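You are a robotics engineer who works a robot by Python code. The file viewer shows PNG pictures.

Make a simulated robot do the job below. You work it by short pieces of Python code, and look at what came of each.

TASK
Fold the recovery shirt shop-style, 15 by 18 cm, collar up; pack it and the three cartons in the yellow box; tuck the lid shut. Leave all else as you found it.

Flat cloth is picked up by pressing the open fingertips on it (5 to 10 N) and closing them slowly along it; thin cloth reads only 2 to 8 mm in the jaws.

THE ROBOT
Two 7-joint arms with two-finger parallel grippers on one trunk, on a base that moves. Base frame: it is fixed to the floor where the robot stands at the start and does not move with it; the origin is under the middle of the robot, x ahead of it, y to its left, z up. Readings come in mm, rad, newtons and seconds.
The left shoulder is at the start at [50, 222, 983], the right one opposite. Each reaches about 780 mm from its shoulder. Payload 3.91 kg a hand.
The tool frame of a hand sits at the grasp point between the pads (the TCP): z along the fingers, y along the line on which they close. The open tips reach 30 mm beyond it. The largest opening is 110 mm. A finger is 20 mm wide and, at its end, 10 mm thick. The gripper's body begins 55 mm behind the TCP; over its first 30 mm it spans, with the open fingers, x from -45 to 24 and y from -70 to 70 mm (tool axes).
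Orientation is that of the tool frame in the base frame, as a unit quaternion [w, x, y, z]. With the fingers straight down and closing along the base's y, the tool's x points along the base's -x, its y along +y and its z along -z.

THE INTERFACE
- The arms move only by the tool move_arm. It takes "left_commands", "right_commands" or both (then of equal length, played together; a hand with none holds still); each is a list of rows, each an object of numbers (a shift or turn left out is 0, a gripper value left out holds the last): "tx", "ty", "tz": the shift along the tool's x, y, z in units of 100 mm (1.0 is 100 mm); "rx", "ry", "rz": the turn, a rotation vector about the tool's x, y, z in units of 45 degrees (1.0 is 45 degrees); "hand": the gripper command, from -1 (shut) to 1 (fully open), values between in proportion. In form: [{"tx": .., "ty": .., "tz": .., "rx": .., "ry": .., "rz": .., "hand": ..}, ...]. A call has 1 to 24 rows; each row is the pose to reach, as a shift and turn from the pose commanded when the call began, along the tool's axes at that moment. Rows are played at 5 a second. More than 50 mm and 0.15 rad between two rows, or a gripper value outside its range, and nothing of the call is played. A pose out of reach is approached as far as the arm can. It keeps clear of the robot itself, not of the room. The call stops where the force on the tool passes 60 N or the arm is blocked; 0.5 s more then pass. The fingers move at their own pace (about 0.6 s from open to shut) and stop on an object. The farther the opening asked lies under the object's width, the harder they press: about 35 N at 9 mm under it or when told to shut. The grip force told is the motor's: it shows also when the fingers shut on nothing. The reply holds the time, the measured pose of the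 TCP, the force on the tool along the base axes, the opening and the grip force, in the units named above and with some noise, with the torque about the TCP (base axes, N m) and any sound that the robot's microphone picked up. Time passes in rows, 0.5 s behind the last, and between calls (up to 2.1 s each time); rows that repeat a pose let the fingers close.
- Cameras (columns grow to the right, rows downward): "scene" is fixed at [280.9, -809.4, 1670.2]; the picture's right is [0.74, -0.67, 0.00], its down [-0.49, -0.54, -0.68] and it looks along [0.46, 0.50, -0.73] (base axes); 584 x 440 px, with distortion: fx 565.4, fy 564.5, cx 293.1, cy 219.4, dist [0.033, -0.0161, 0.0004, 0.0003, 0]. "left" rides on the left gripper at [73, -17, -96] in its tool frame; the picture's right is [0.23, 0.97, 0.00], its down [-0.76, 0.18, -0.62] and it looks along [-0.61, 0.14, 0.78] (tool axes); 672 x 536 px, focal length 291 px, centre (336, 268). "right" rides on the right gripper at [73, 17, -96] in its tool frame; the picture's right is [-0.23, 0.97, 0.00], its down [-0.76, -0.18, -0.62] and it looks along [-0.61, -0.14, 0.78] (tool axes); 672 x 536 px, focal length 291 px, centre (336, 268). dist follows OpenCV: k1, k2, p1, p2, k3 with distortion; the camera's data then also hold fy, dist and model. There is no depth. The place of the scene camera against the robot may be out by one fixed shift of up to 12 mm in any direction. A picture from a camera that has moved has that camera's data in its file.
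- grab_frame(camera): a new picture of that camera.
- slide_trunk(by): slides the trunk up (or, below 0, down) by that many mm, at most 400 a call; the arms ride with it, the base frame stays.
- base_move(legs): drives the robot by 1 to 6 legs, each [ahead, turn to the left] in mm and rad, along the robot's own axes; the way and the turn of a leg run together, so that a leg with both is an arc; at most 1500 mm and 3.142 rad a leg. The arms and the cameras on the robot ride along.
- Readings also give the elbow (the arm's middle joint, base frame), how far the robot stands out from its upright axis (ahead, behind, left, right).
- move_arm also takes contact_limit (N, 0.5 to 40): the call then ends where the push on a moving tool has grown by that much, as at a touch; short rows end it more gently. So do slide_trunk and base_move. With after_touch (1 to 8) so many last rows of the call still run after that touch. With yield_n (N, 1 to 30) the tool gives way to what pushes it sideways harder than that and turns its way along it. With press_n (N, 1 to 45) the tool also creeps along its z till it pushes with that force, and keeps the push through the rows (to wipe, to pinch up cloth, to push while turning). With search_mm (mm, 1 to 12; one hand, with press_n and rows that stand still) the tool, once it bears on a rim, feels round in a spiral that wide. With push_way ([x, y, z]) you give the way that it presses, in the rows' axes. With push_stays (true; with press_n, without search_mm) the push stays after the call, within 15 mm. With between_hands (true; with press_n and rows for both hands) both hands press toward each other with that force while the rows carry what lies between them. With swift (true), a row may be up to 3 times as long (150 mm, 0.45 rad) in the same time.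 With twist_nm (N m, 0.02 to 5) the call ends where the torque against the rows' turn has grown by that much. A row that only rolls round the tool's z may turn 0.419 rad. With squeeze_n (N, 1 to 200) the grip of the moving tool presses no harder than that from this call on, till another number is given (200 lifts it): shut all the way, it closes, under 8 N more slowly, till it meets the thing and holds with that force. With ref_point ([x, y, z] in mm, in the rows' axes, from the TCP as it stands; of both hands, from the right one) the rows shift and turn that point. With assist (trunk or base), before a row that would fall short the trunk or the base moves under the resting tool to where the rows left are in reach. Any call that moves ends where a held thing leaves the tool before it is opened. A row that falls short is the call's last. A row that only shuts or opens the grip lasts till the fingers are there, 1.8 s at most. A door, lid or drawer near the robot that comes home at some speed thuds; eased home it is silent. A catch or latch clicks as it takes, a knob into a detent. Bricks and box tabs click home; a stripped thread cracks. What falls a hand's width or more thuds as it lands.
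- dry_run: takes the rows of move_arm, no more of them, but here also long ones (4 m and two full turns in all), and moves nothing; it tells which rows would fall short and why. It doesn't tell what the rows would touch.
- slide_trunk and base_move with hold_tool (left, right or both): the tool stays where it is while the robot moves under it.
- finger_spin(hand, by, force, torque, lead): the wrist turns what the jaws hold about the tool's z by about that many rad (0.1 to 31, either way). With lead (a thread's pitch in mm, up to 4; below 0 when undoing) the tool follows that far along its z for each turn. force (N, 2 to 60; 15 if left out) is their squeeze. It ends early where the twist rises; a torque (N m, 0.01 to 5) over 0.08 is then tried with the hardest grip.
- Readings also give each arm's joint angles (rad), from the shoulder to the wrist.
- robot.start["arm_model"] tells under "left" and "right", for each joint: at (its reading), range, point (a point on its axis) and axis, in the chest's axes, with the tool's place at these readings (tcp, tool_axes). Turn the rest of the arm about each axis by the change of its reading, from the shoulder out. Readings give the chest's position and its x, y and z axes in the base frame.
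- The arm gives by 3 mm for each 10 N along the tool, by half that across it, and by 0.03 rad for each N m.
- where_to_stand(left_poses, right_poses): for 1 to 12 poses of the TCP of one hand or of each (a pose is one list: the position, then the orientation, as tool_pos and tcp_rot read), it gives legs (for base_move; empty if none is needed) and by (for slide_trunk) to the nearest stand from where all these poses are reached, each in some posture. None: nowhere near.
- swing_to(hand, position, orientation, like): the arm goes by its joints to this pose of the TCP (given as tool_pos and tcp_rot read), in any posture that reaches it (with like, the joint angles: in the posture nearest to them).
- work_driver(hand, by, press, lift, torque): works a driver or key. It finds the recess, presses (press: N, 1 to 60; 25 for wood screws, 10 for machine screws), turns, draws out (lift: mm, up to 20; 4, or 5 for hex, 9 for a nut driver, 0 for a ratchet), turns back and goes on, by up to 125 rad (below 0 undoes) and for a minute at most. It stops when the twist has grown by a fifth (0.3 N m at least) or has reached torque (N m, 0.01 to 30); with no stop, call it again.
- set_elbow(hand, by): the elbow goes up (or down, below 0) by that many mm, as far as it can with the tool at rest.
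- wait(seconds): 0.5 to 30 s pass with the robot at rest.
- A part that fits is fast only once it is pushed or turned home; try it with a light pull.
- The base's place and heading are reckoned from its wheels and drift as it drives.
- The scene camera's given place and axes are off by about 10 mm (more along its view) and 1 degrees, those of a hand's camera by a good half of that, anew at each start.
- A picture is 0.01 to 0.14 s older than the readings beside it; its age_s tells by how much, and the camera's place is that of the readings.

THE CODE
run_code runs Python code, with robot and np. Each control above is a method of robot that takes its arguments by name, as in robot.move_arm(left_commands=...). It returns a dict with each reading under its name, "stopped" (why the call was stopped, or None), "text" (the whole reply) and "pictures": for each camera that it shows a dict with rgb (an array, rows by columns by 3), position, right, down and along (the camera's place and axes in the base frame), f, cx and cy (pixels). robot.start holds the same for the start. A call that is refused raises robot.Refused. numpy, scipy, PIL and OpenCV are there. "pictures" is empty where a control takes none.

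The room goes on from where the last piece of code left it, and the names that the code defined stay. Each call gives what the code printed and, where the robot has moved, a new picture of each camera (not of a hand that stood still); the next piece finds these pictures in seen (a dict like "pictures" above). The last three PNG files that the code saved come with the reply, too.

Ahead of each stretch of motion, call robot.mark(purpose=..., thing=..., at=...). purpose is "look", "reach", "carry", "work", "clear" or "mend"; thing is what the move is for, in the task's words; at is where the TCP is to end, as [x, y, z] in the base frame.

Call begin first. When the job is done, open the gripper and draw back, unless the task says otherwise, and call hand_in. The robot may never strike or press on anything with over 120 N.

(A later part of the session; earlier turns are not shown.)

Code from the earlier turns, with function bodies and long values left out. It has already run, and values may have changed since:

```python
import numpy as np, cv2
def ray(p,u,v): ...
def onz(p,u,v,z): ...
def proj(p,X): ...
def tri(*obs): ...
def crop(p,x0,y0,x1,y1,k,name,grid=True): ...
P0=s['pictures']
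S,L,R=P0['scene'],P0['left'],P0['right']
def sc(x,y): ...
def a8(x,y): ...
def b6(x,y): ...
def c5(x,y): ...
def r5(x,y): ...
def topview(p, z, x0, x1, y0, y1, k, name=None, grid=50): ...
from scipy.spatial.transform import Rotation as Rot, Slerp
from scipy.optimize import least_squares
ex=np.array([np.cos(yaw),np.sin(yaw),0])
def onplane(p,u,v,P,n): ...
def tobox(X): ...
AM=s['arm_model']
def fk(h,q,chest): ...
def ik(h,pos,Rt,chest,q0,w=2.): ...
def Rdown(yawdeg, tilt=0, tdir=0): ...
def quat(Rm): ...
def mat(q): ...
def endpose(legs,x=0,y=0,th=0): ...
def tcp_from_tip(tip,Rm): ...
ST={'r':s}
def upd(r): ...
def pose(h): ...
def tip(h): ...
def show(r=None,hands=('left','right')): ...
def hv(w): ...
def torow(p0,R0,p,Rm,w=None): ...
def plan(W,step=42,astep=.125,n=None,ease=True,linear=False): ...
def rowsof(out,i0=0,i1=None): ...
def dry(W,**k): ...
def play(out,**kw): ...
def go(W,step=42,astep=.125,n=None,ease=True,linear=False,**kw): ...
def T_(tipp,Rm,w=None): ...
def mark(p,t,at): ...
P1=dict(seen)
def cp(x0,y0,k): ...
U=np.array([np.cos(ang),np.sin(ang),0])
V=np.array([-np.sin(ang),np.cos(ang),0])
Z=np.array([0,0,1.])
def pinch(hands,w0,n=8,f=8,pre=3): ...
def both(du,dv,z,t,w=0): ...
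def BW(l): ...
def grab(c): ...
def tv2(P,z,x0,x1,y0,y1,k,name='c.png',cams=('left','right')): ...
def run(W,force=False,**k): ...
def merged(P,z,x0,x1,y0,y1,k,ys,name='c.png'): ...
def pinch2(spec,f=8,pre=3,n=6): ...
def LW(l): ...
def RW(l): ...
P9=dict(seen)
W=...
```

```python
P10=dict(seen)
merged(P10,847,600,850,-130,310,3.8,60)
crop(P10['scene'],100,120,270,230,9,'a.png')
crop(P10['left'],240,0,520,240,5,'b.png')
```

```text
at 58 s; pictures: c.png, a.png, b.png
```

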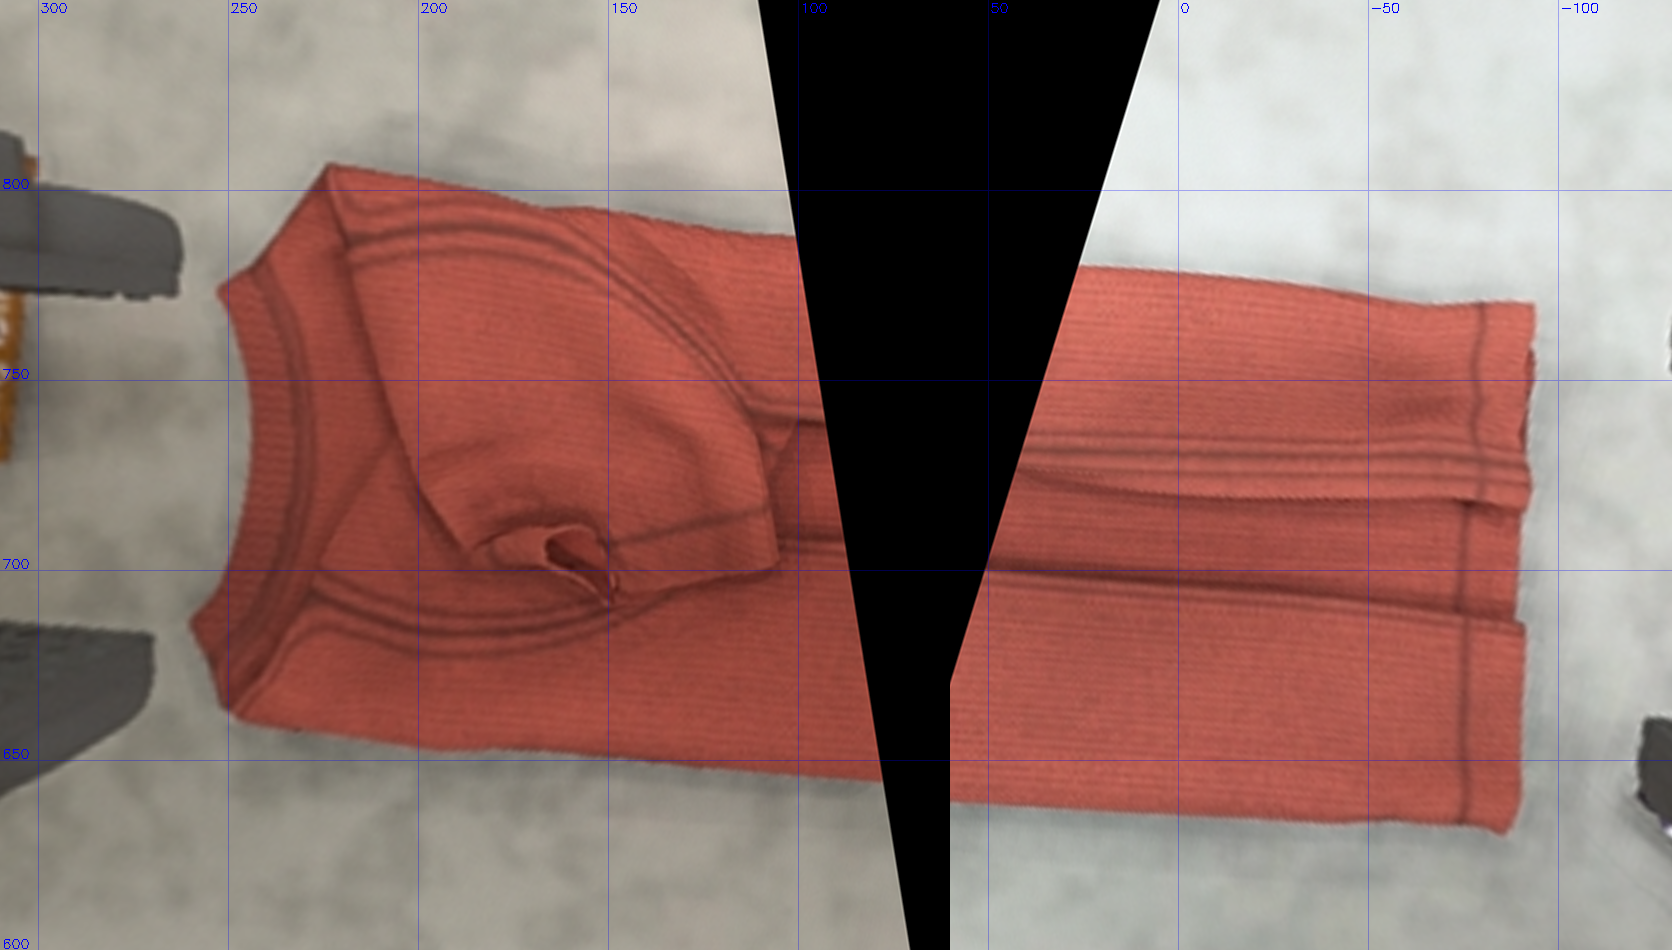

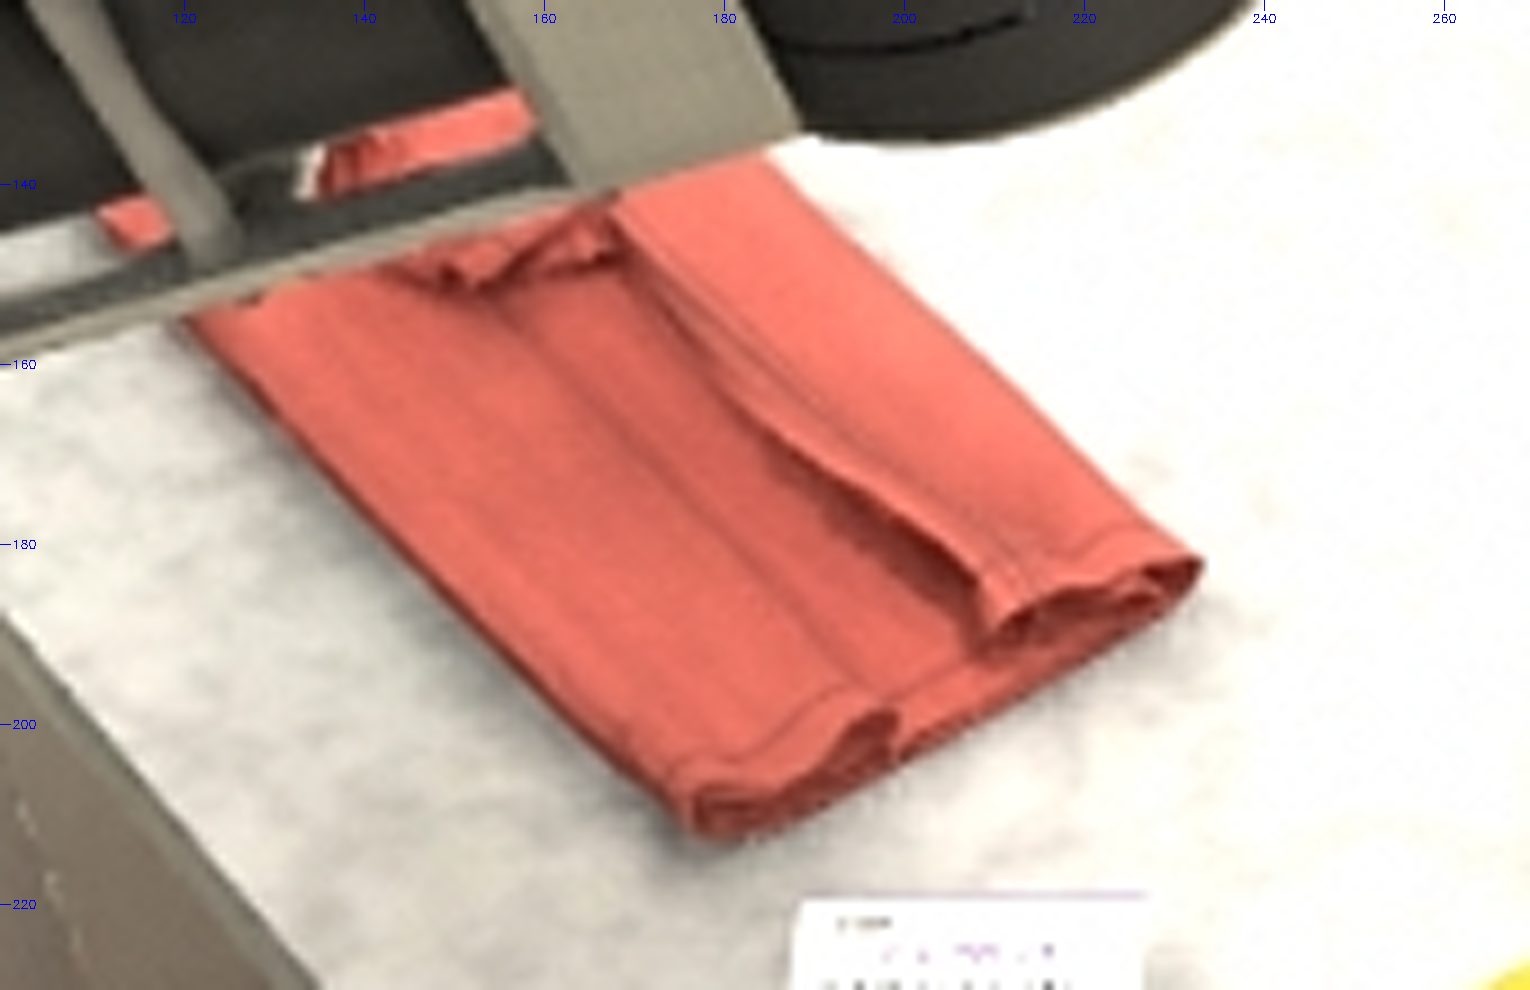

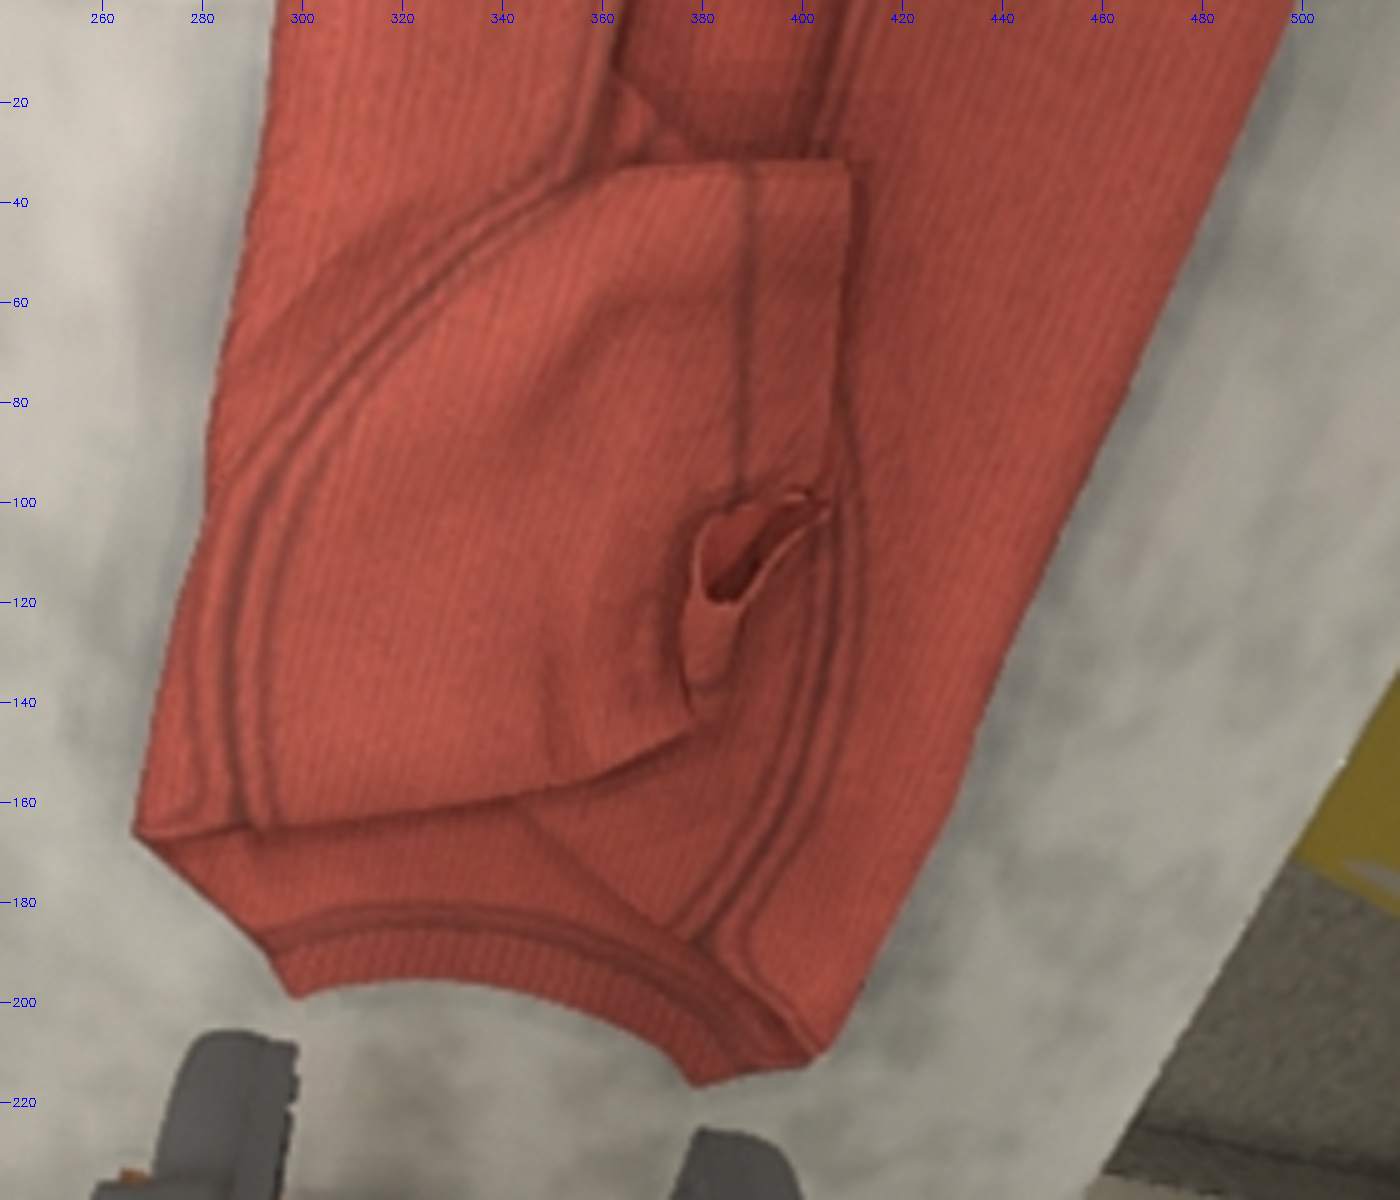

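```python
z9=cp(100,120,9);Sx=P10['scene']
A=[onz(Sx,*z9(*v),z) for v,z in (((690,815),847),((1205,565),849),((188,320),846),((770,155),848))];print(np.round(A),np.linalg.norm(A[0]-A[1]),np.linalg.norm((A[2]-A[3])@U))
ch=(np.array(ST['r']['chest position']),-0.012);print(ch)
for h,sg in (('left',1),('right',-1)):
    q=np.array(ST['r'][h+'_joint angles'])
    for p,t in [([702,-75,845],0),([705,-30,910],5),([713,70,940],15),([722,170,915],28),([726,215,875],35)]:
        Rm=Rdown(-4.5,t,-94.5);q,e,er=ik(h,tcp_from_tip(p,Rm),Rm,ch,q,w=1)
        print(h,p,q.round(2),round(e,1),fk(h,q,ch)[2][3].round(0))
```

```text
[[638. -65. 847.]
 [773. -80. 849.]
 [644. 160. 846.]
 [786. 115. 848.]] 135.5230289595981 144.76734091019728
(array([ 343.9,  104.1, 1177. ]), -0.012)
left [702, -75, 845] [ 1.54 -0.38 -1.96  1.13 -1.43  1.22 -1.72] 0.0 [ 664.  194. 1162.]
left [705, -30, 910] [ 1.69 -0.12 -1.86  1.48 -1.41  1.2  -1.65] 0.0 [ 687.  266. 1207.]
left [713, 70, 940] [ 1.73  0.35 -1.83  1.88 -1.44  1.07 -1.72] 0.0 [ 681.  405. 1218.]
left [722, 170, 915] [ 1.6   0.82 -1.85  2.02 -1.41  0.9  -2.11] 0.0 [ 615.  529. 1179.]
left [726, 215, 875] [ 1.44  0.99 -1.84  1.95 -1.29  0.8  -2.47] 0.0 [ 576.  562. 1149.]
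right [702, -75, 845] [ 1.73  0.76 -2.17  2.07 -1.71  1.08 -1.76] 0.0 [ 615. -314. 1202.]
right [705, -30, 910] [ 1.85  0.58 -2.06  2.06 -1.52  1.26 -1.66] 0.0 [ 641. -269. 1240.]
right [713, 70, 940] [ 1.85  0.13 -1.95  1.74 -1.33  1.46 -1.56] 0.0 [ 679. -141. 1253.]
right [722, 170, 915] [ 1.69 -0.39 -1.99  1.08 -1.29  1.71 -1.68] 0.0 [ 660.    8. 1201.]
right [726, 215, 875] [ 1.28 -0.39 -1.62  0.98 -1.91  2.   -1.7 ] 41.5 [ 649.   10. 1100.]
at 58 s; pictures: none, as the robot has not moved
```

```python
print('wall',onz(P10['left'],462,236,0),onz(P10['left'],552,246,0),onz(P10['left'],640,282,0))
ph=np.array([702.5,-69,0.]);RH=Rdown(-3.9)
W={'left':[T_([725,80,985],Rdown(50),36),T_(ph+Z*905+V*20,Rdown(2),32),T_(ph+Z*858,RH,32)],
   'right':[T_([725,-190,1030],Rdown(-58),42),T_([700,-255,1040],Rdown(-10),45),T_([700,-260,1040],RH,45)]}
mark('reach','recovery shirt',ph+Z*873)
run(W)
```

```text
wall [ 71.74786364 727.28355907   0.        ] [-369.69001117  714.00704413    0.        ] [-960.50560082  849.13633783    0.        ]
rows 15 every row is in reach
t 61.2 stopped None base [340.6, 101.0, -0.012] chest z 1177.6
left tcp [702.5, -70.5, 884.6] tip [702.6 -70.3 854.6] z [ 0.    0.01 -1.  ] F [0.7, -0.3, 0.9] open 32.4 grip 0.0 elbow [670.6, 200.4, 1161.2] q [1.545, -0.351, -1.916, 1.168, -1.461, 1.258, -1.688]
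right tcp [699.8, -259.3, 1070.4] tip [ 699.7 -259.4 1040.4] z [-0. -0. -1.] F [0.6, -0.2, -0.3] open 44.2 grip 0.2 elbow [459.5, -405.1, 1209.4] q [2.042, 1.372, -1.808, 2.0, -1.393, 1.74, -2.454]
>> left joints allow a turn about the tool's z of: [1.222, -4.712]
>> right joints allow a turn about the tool's z of: [5.411, -0.524]
at 61 s; pictures: scene, right, left
```

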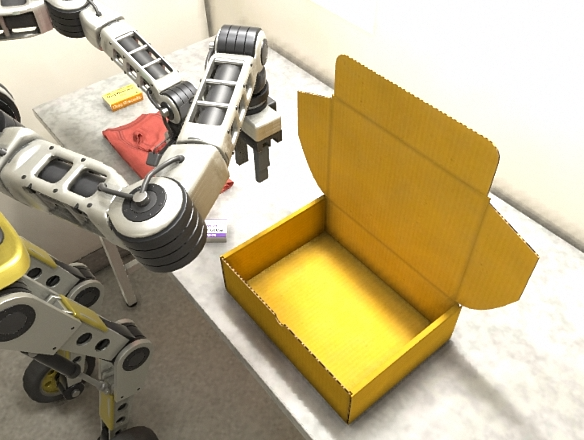

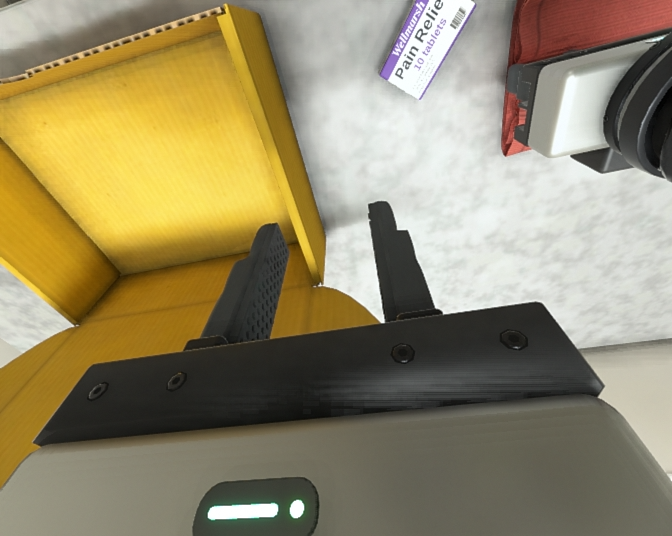

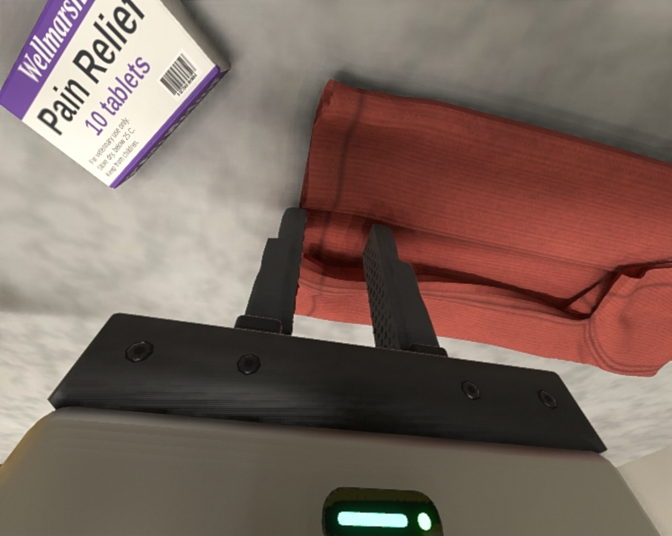

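```python
P11=dict(seen)
mark('work','recovery shirt',ph+Z*873+V*20)
pinch2({'left':(32,V*6-Z*9,V*16)},pre=4);show(hands=('left',))
```

```text
t 63.7 stopped None base [340.6, 101.0, -0.012] chest z 1177.6
left tcp [702.6, -49.8, 874.3] tip [702.8 -49.9 844.3] z [ 0.01 -0.   -1.  ] F [0.7, -2.1, 7.1] open 3.4 grip 34.4 elbow [675.7, 218.6, 1161.4] q [1.538, -0.286, -1.943, 1.257, -1.492, 1.216, -1.662]
>> left joints allow a turn about the tool's z of: [1.222, -4.712]
at 64 s; pictures: scene, left
```

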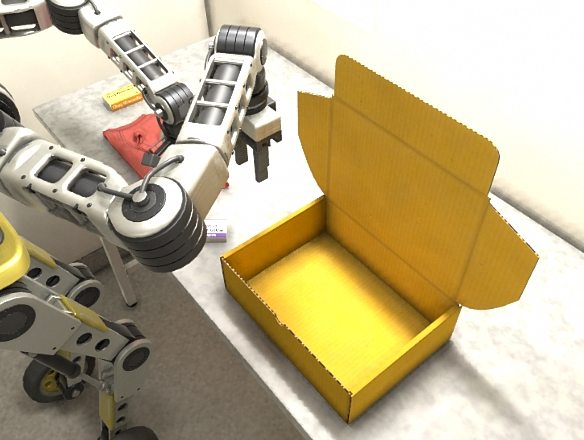

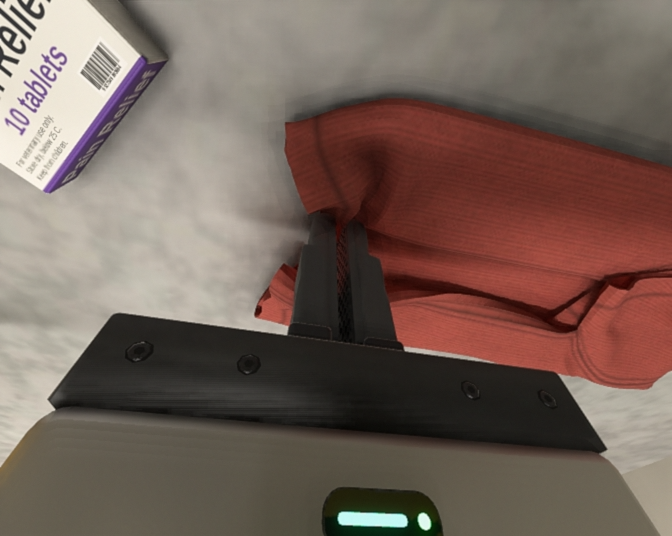

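```python
def LH(l): return [T_(p,Rdown(y,t,y-90),w) for p,t,y,w in l]
W={'left':LH([([703,-42,868],0,-3.9,0),([706,0,915],5,-4,0),([712,70,942],13,-4.5,0)])}
mark('work','recovery shirt',[726,210,900])
run(W,step=20)
```

```text
rows 10 every row is in reach
t 66.3 stopped None base [340.6, 100.9, -0.012] chest z 1177.6
left tcp [713.4, 76.8, 968.0] tip [712.7  70.2 938.7] z [-0.02 -0.22 -0.98] F [1.4, 0.2, 0.6] open 3.3 grip 35.1 elbow [683.3, 398.3, 1210.0] q [1.702, 0.325, -1.794, 1.854, -1.464, 1.145, -1.709]
right tcp [699.8, -259.3, 1070.3] tip [ 699.8 -259.4 1040.3] z [-0. -0. -1.] F [0.9, 0.2, 0.5] open 44.2 grip 0.0 elbow [459.5, -405.1, 1209.4] q [2.042, 1.372, -1.81, 2.0, -1.393, 1.74, -2.452]
>> left joints allow a turn about the tool's z of: [1.222, -5.411]
at 66 s; pictures: scene, left
```

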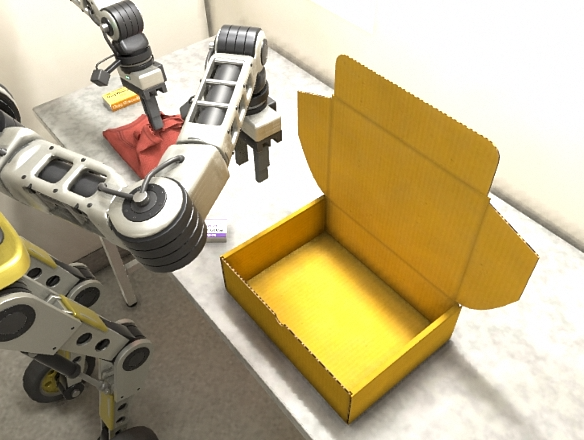

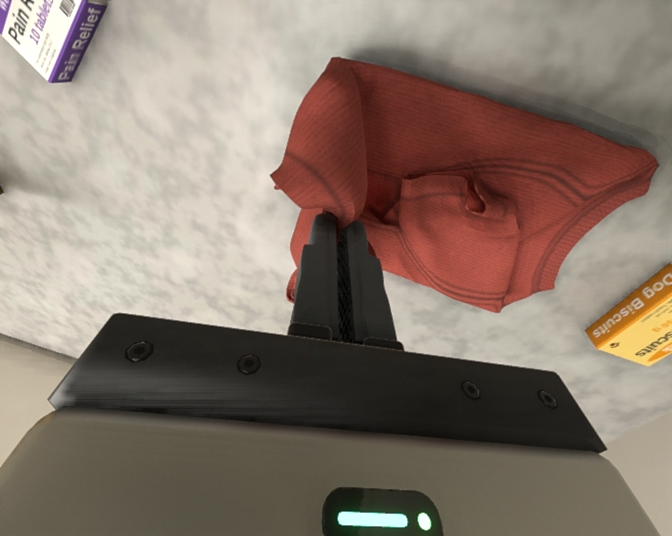

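```python
P12=dict(seen)
crop(P12['scene'],90,90,210,200,10,'a.png')
crop(P12['left'],240,30,672,340,3,'b.png')
gr=grab('right');crop(gr,450,0,672,220,5,'c.png')
```

```text
at 67 s; pictures: a.png, b.png, c.png
```

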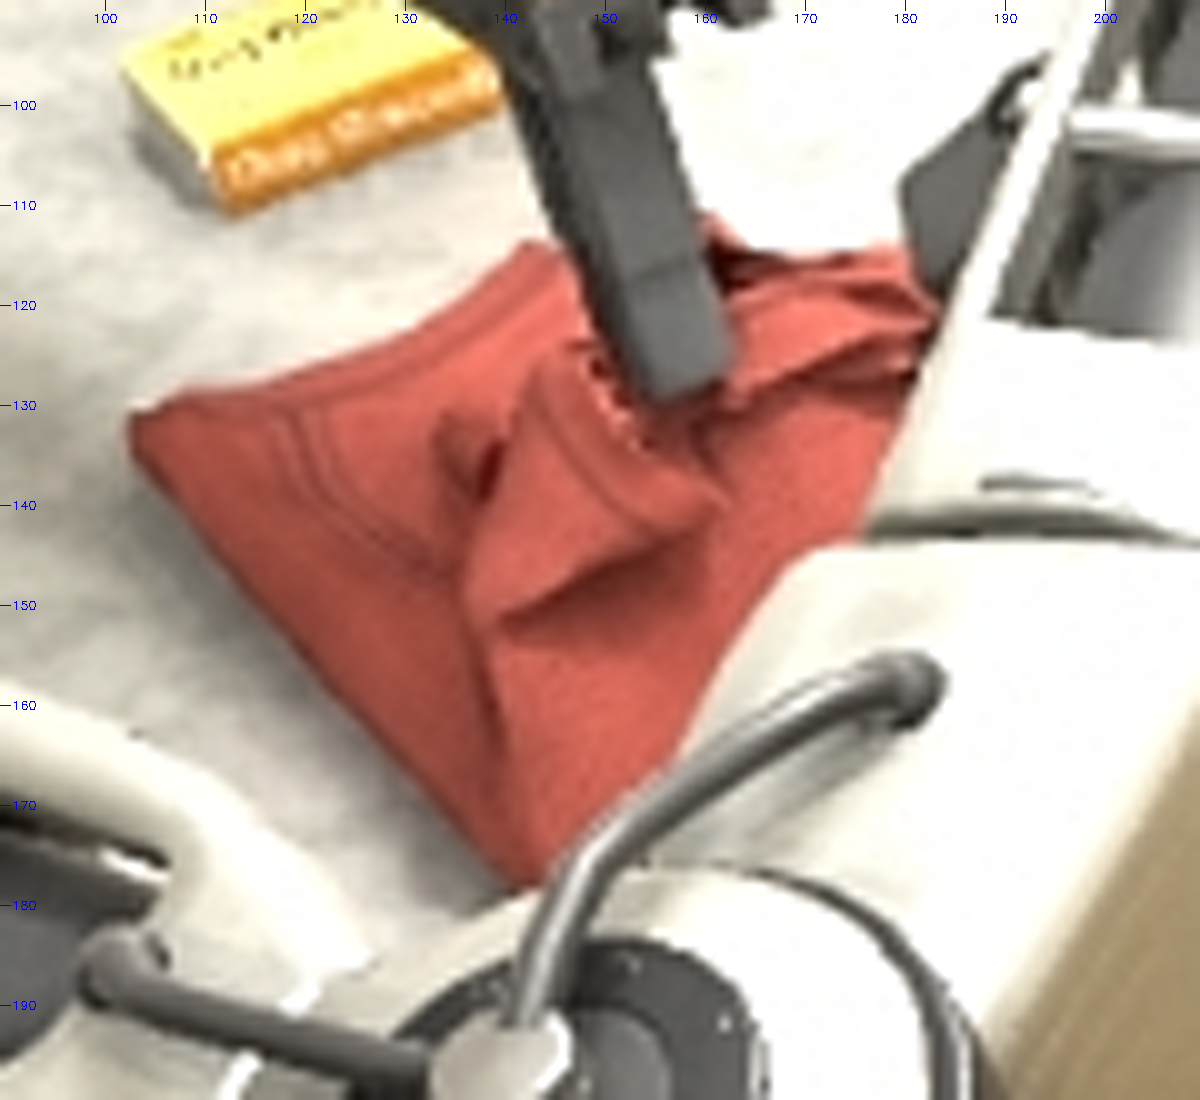

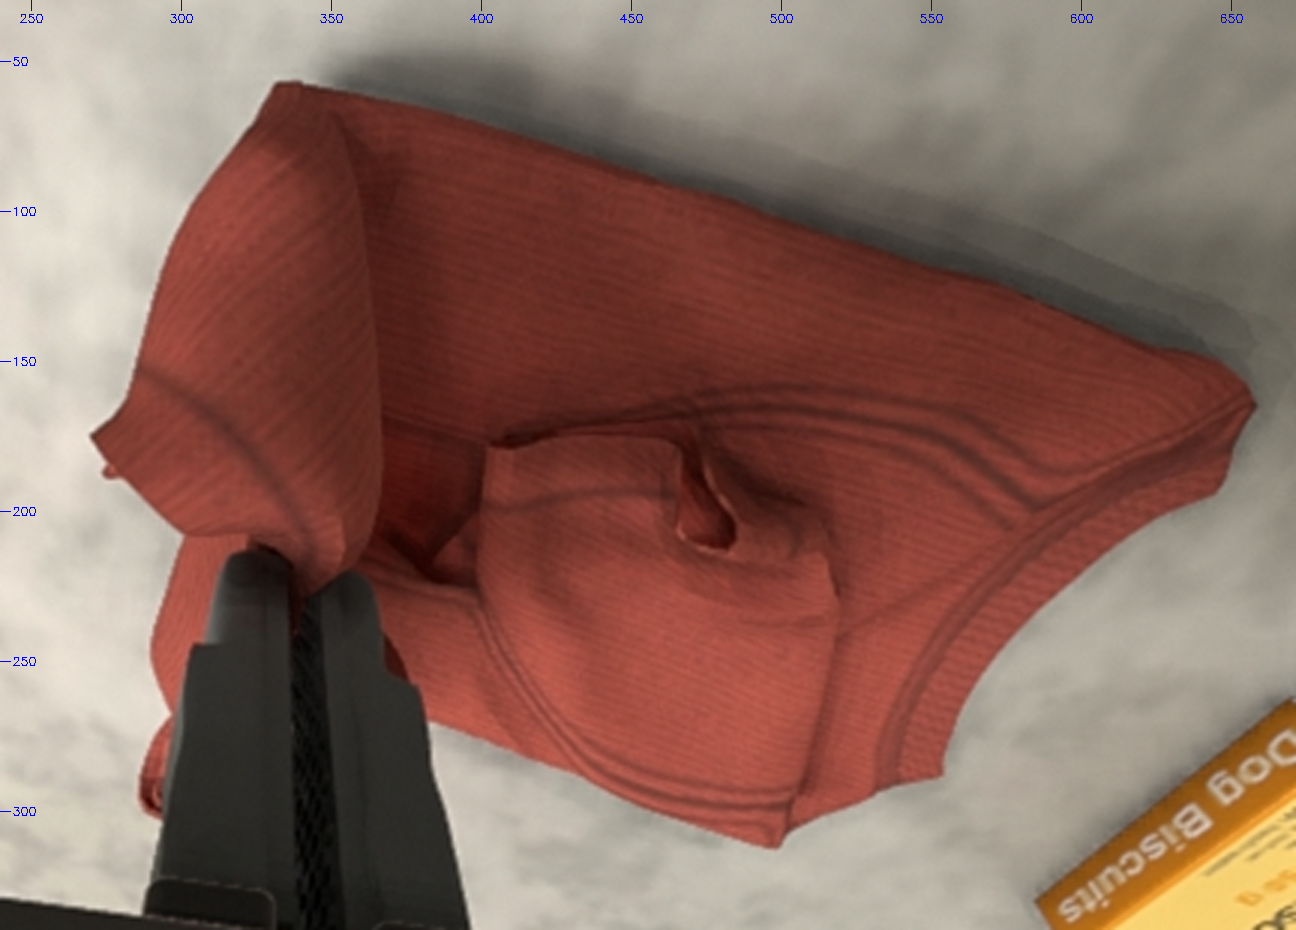

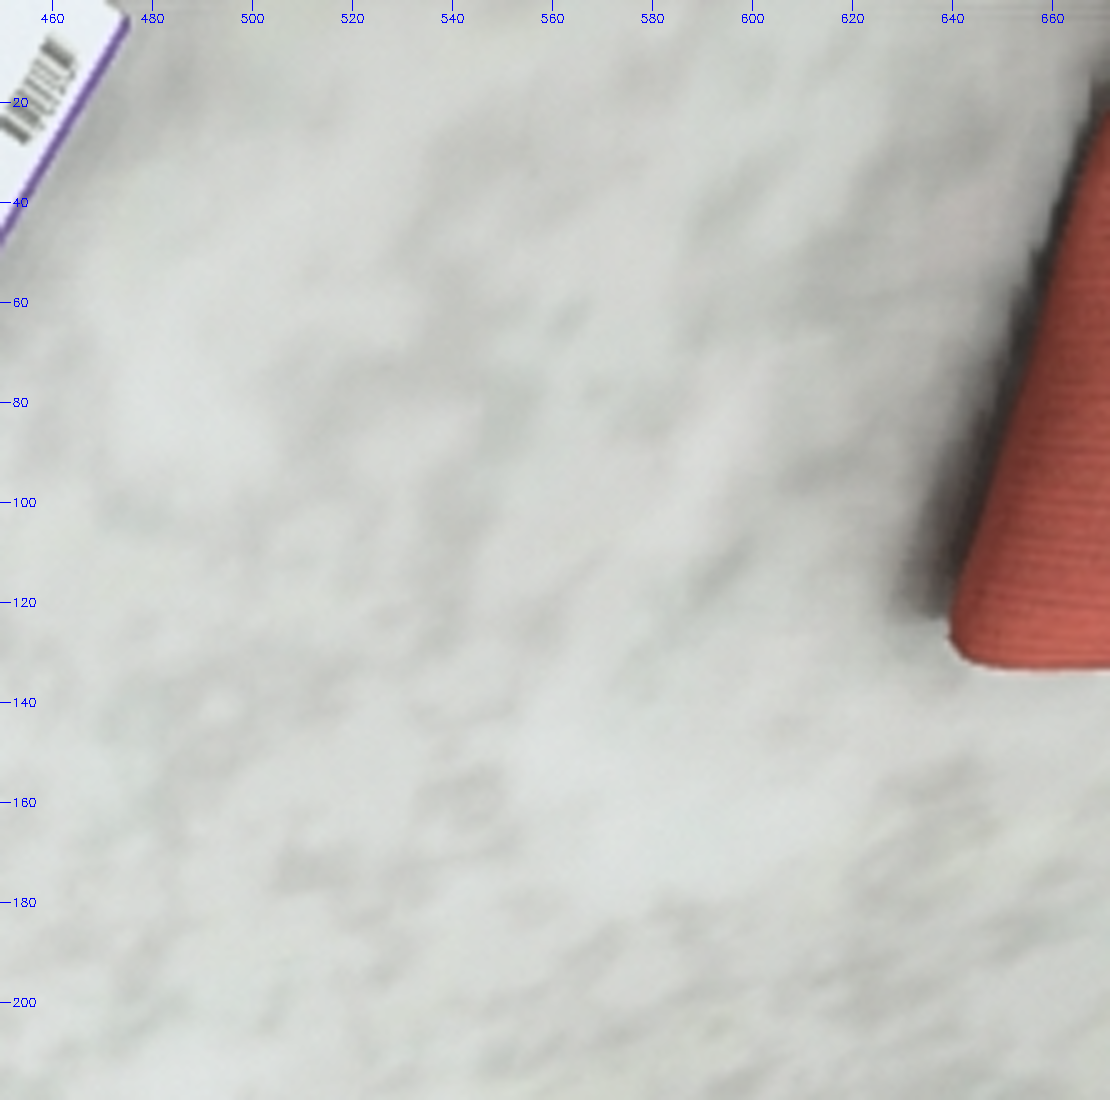

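```python
print('corner scene',[onplane(S,*sc(*v),np.array([1198,443,0.]),ex).round(0) for v in [(613,5),(632,105)]])
crop(P10['left'],400,130,672,420,4,'a.png');crop(P1['left'],340,0,672,400,3,'b.png');crop(P0['left'],340,0,672,300,3,'c.png')
```

```text
corner scene [array([1207.,  617.,  849.]), array([1206.,  603.,  745.])]
at 67 s; pictures: a.png, b.png, c.png
```

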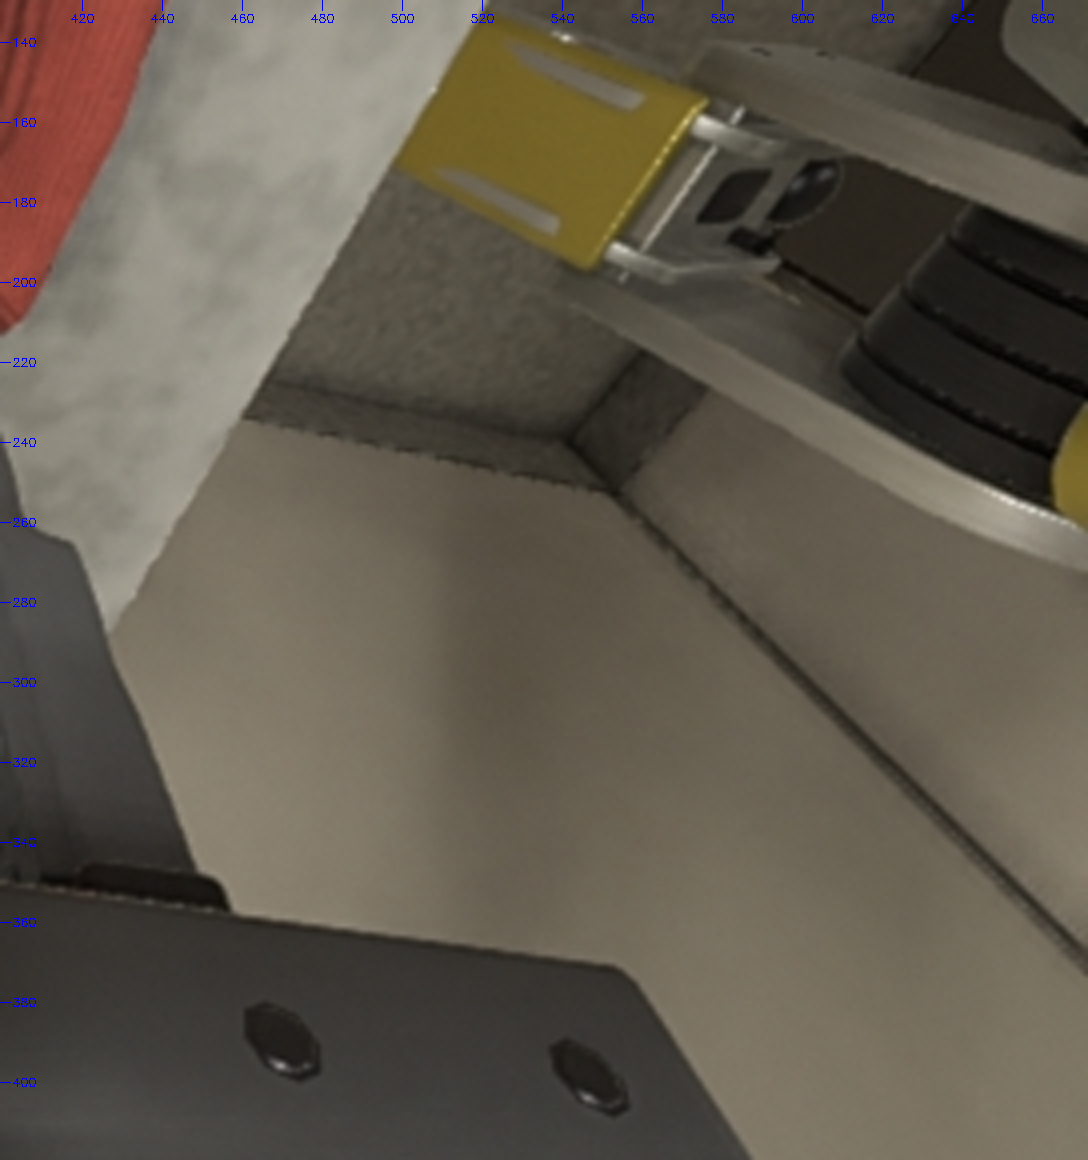

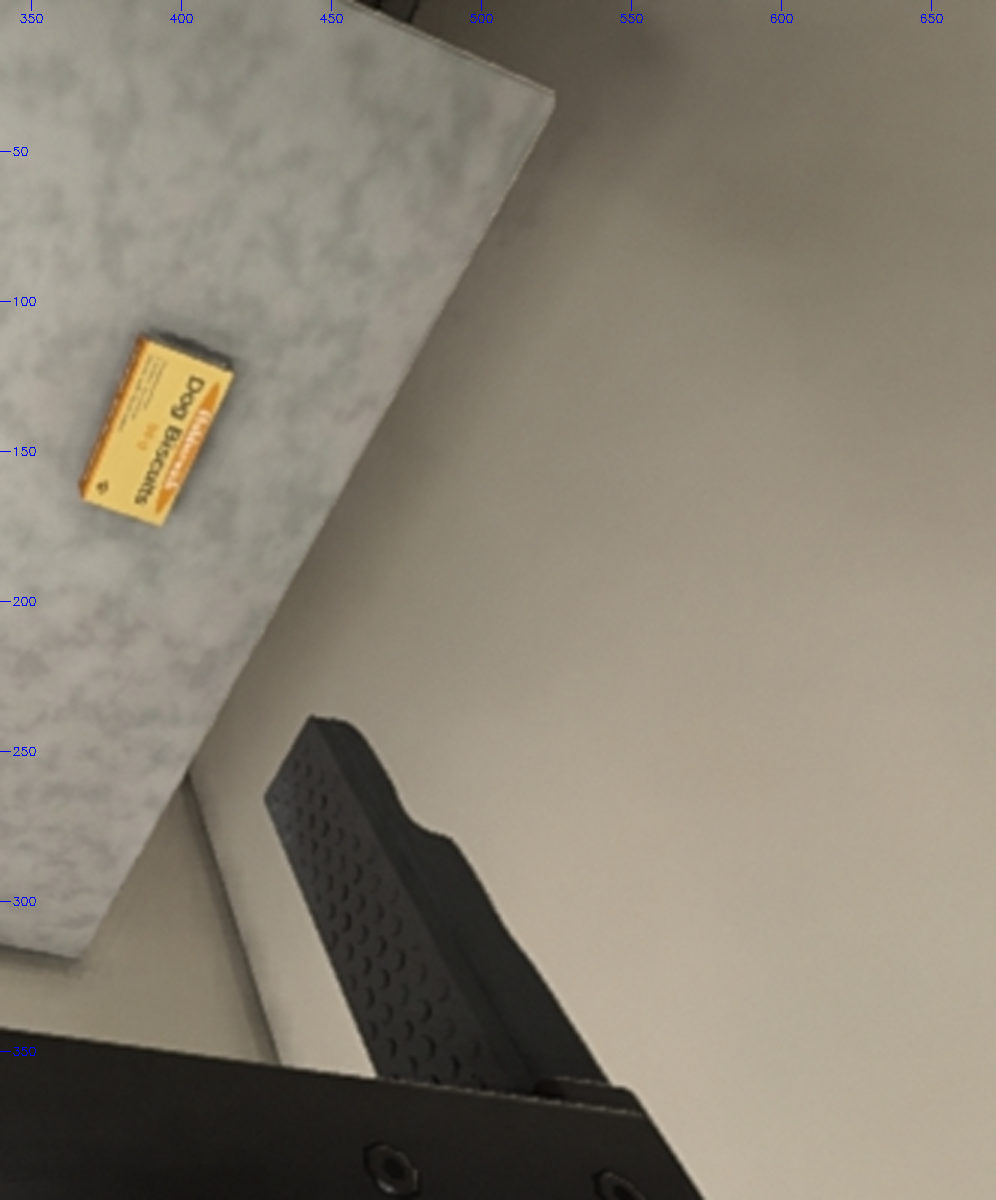

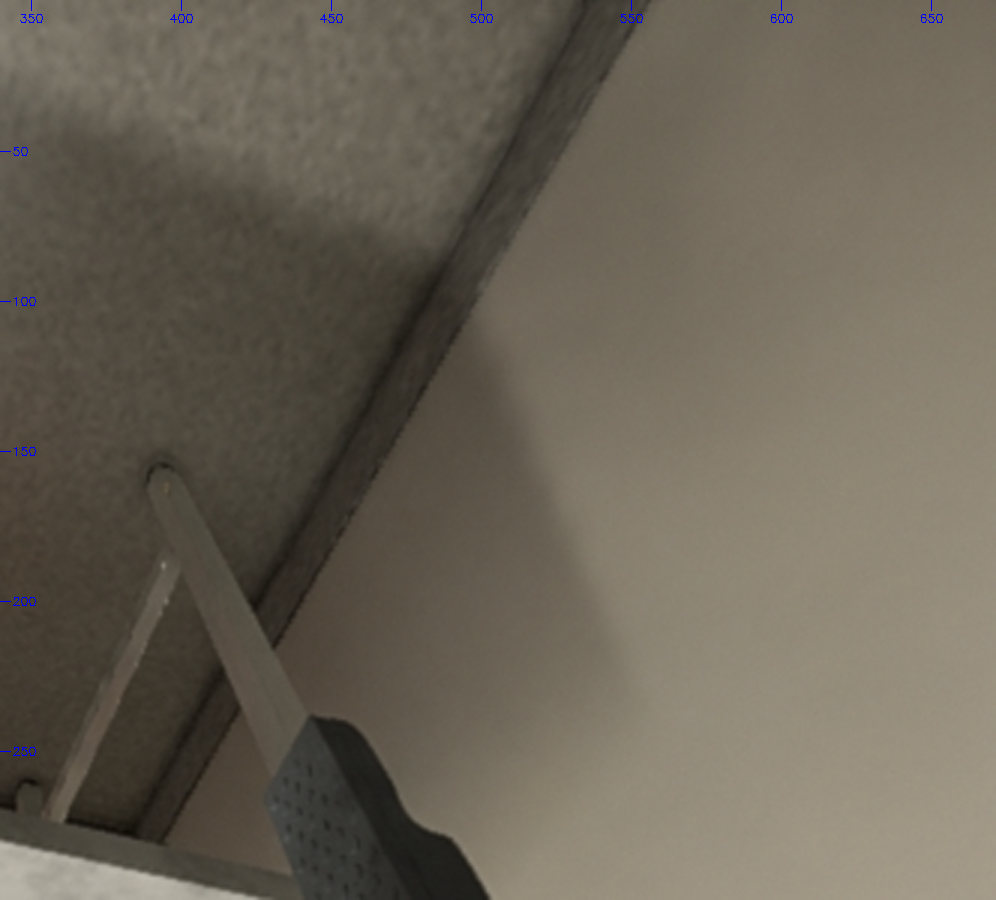

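```python
def family(h,tipp,Rm,ch,q0):
    out=[]
    for q3 in (-1.5,-1.8,-2.1,-2.3,-2.5):
        rg=np.array(AM[h]['range'])
        def f(q):
            p,R_,_=fk(h,q,ch);return np.r_[p-tcp_from_tip(tipp,Rm),300*Rot.from_matrix(R_@Rm.T).as_rotvec(),100*(q[2]-q3)]
        r=least_squares(f,np.clip(q0,rg[:,0]+.02,rg[:,1]-.02),bounds=(rg[:,0]+.01,rg[:,1]-.01))
        print('   ',r.x.round(2),round(np.linalg.norm(r.fun[:6]),1),fk(h,r.x,ch)[2][3].round(0))
q=np.array(ST['r']['left_joint angles'])
for p,t in [([722,160,920],30),([726,205,878],30),([726,205,878],45),([726,205,878],55)]:
    print(p,t);family('left',p,Rdown(-5,t,-95),ch,q)
```

```text
[722, 160, 920] 30
    [ 1.32  0.83 -1.5   2.02 -1.52  1.08 -2.1 ] 0.0 [ 607.  530. 1124.]
    [ 1.57  0.82 -1.8   2.02 -1.4   0.9  -2.13] 0.0 [ 616.  527. 1172.]
    [ 1.82  0.75 -2.1   2.02 -1.24  0.71 -2.19] 0.0 [ 624.  513. 1223.]
    [ 1.97  0.66 -2.3   2.02 -1.06  0.57 -2.3 ] 0.0 [ 628.  494. 1260.]
    [ 2.12  0.53 -2.5   2.02 -0.75  0.43 -2.53] 0.0 [ 631.  463. 1300.]
[726, 205, 878] 30
    [ 1.2   0.94 -1.5   1.97 -1.52  1.03 -2.29] 0.0 [ 578.  553. 1110.]
    [ 1.45  0.93 -1.8   1.97 -1.42  0.88 -2.31] 0.0 [ 590.  551. 1149.]
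    [ 1.69  0.87 -2.1   1.97 -1.28  0.72 -2.36] 0.0 [ 603.  540. 1191.]
    [ 1.84  0.8  -2.3   1.97 -1.13  0.6  -2.44] 0.0 [ 613.  526. 1222.]
    [ 1.98  0.69 -2.5   1.97 -0.89  0.47 -2.6 ] 0.0 [ 623.  502. 1257.]
[726, 205, 878] 45
    [ 1.12  1.03 -1.5   1.9  -1.2   0.85 -2.66] 0.0 [ 553.  569. 1104.]
    [ 1.36  1.02 -1.8   1.9  -1.06  0.73 -2.74] 0.0 [ 567.  567. 1136.]
    [ 1.59  0.97 -2.1   1.9  -0.86  0.61 -2.87] 0.0 [ 582.  559. 1171.]
    [ 1.73  0.91 -2.29  1.9  -0.68  0.54 -2.99] 1.2 [ 593.  549. 1196.]
    [ 1.82  0.87 -2.39  1.94 -0.64  0.48 -2.99] 10.7 [ 598.  543. 1213.]
[726, 205, 878] 55
    [ 1.05  1.05 -1.5   1.82 -0.92  0.8  -2.96] 0.0 [ 543.  573. 1096.]
    [ 1.26  1.05 -1.76  1.85 -0.82  0.71 -2.99] 8.7 [ 556.  572. 1123.]
    [ 1.45  1.03 -1.97  1.89 -0.75  0.62 -2.99] 20.7 [ 567.  569. 1149.]
    [ 1.56  1.01 -2.1   1.92 -0.71  0.57 -2.99] 28.9 [ 573.  566. 1165.]
    [ 1.66  0.99 -2.21  1.95 -0.68  0.51 -2.99] 36.9 [ 578.  563. 1181.]
at 67 s; pictures: none, as the robot has not moved
```

```python
W={'left':LH([([718,130,932],22,-5,0),([724,180,905],30,-5.5,0),([726,198,885],32,-5.5,0)])}
run(W,step=20)
```

```text
rows 9 every row is in reach
t 68.7 stopped None base [340.6, 101.0, -0.012] chest z 1177.3
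left tcp [728.8, 214.3, 908.3] tip [727.5 198.5 882.8] z [-0.04 -0.53 -0.85] F [-0.6, -0.1, 0.0] open 3.3 grip 35.0 elbow [593.4, 551.8, 1153.0] q [1.456, 0.932, -1.801, 1.972, -1.382, 0.857, -2.337]
right tcp [700.0, -259.0, 1070.5] tip [ 700.  -259.1 1040.5] z [-0. -0. -1.] F [-1.1, 0.1, -0.1] open 44.2 grip 0.0 elbow [458.3, -408.7, 1215.6] q [2.131, 1.365, -1.908, 2.0, -1.381, 1.721, -2.456]
>> left joints allow a turn about the tool's z of: [0.698, -5.76]
at 69 s; pictures: scene, left
```

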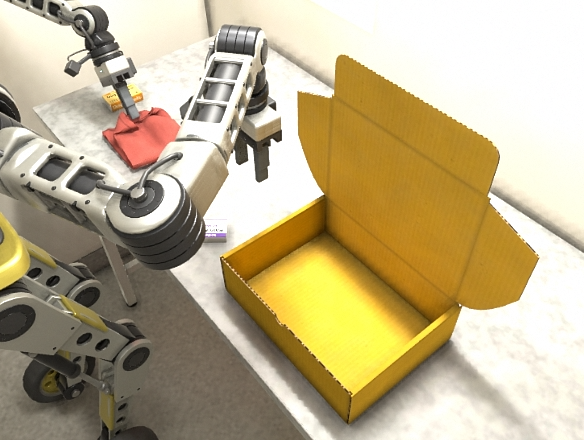

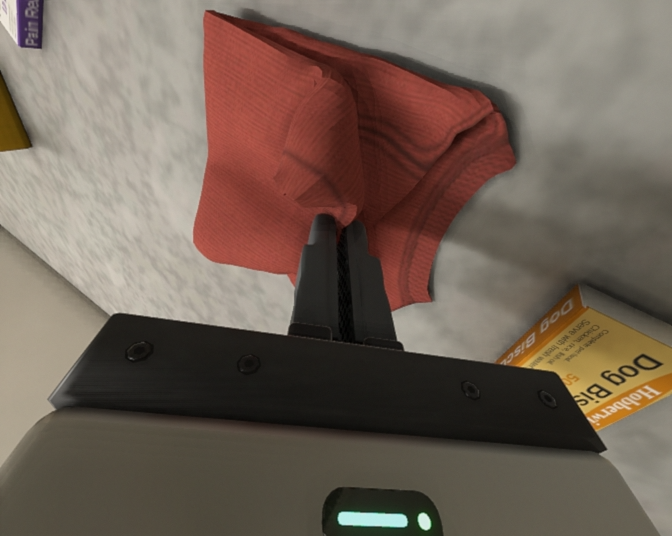

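```python
P13=dict(seen)
_=topview(P13['left'],850,600,860,20,310,4,'c.png')
crop(P13['scene'],80,80,220,200,9,'a.png')
```

```text
at 69 s; pictures: c.png, a.png
```

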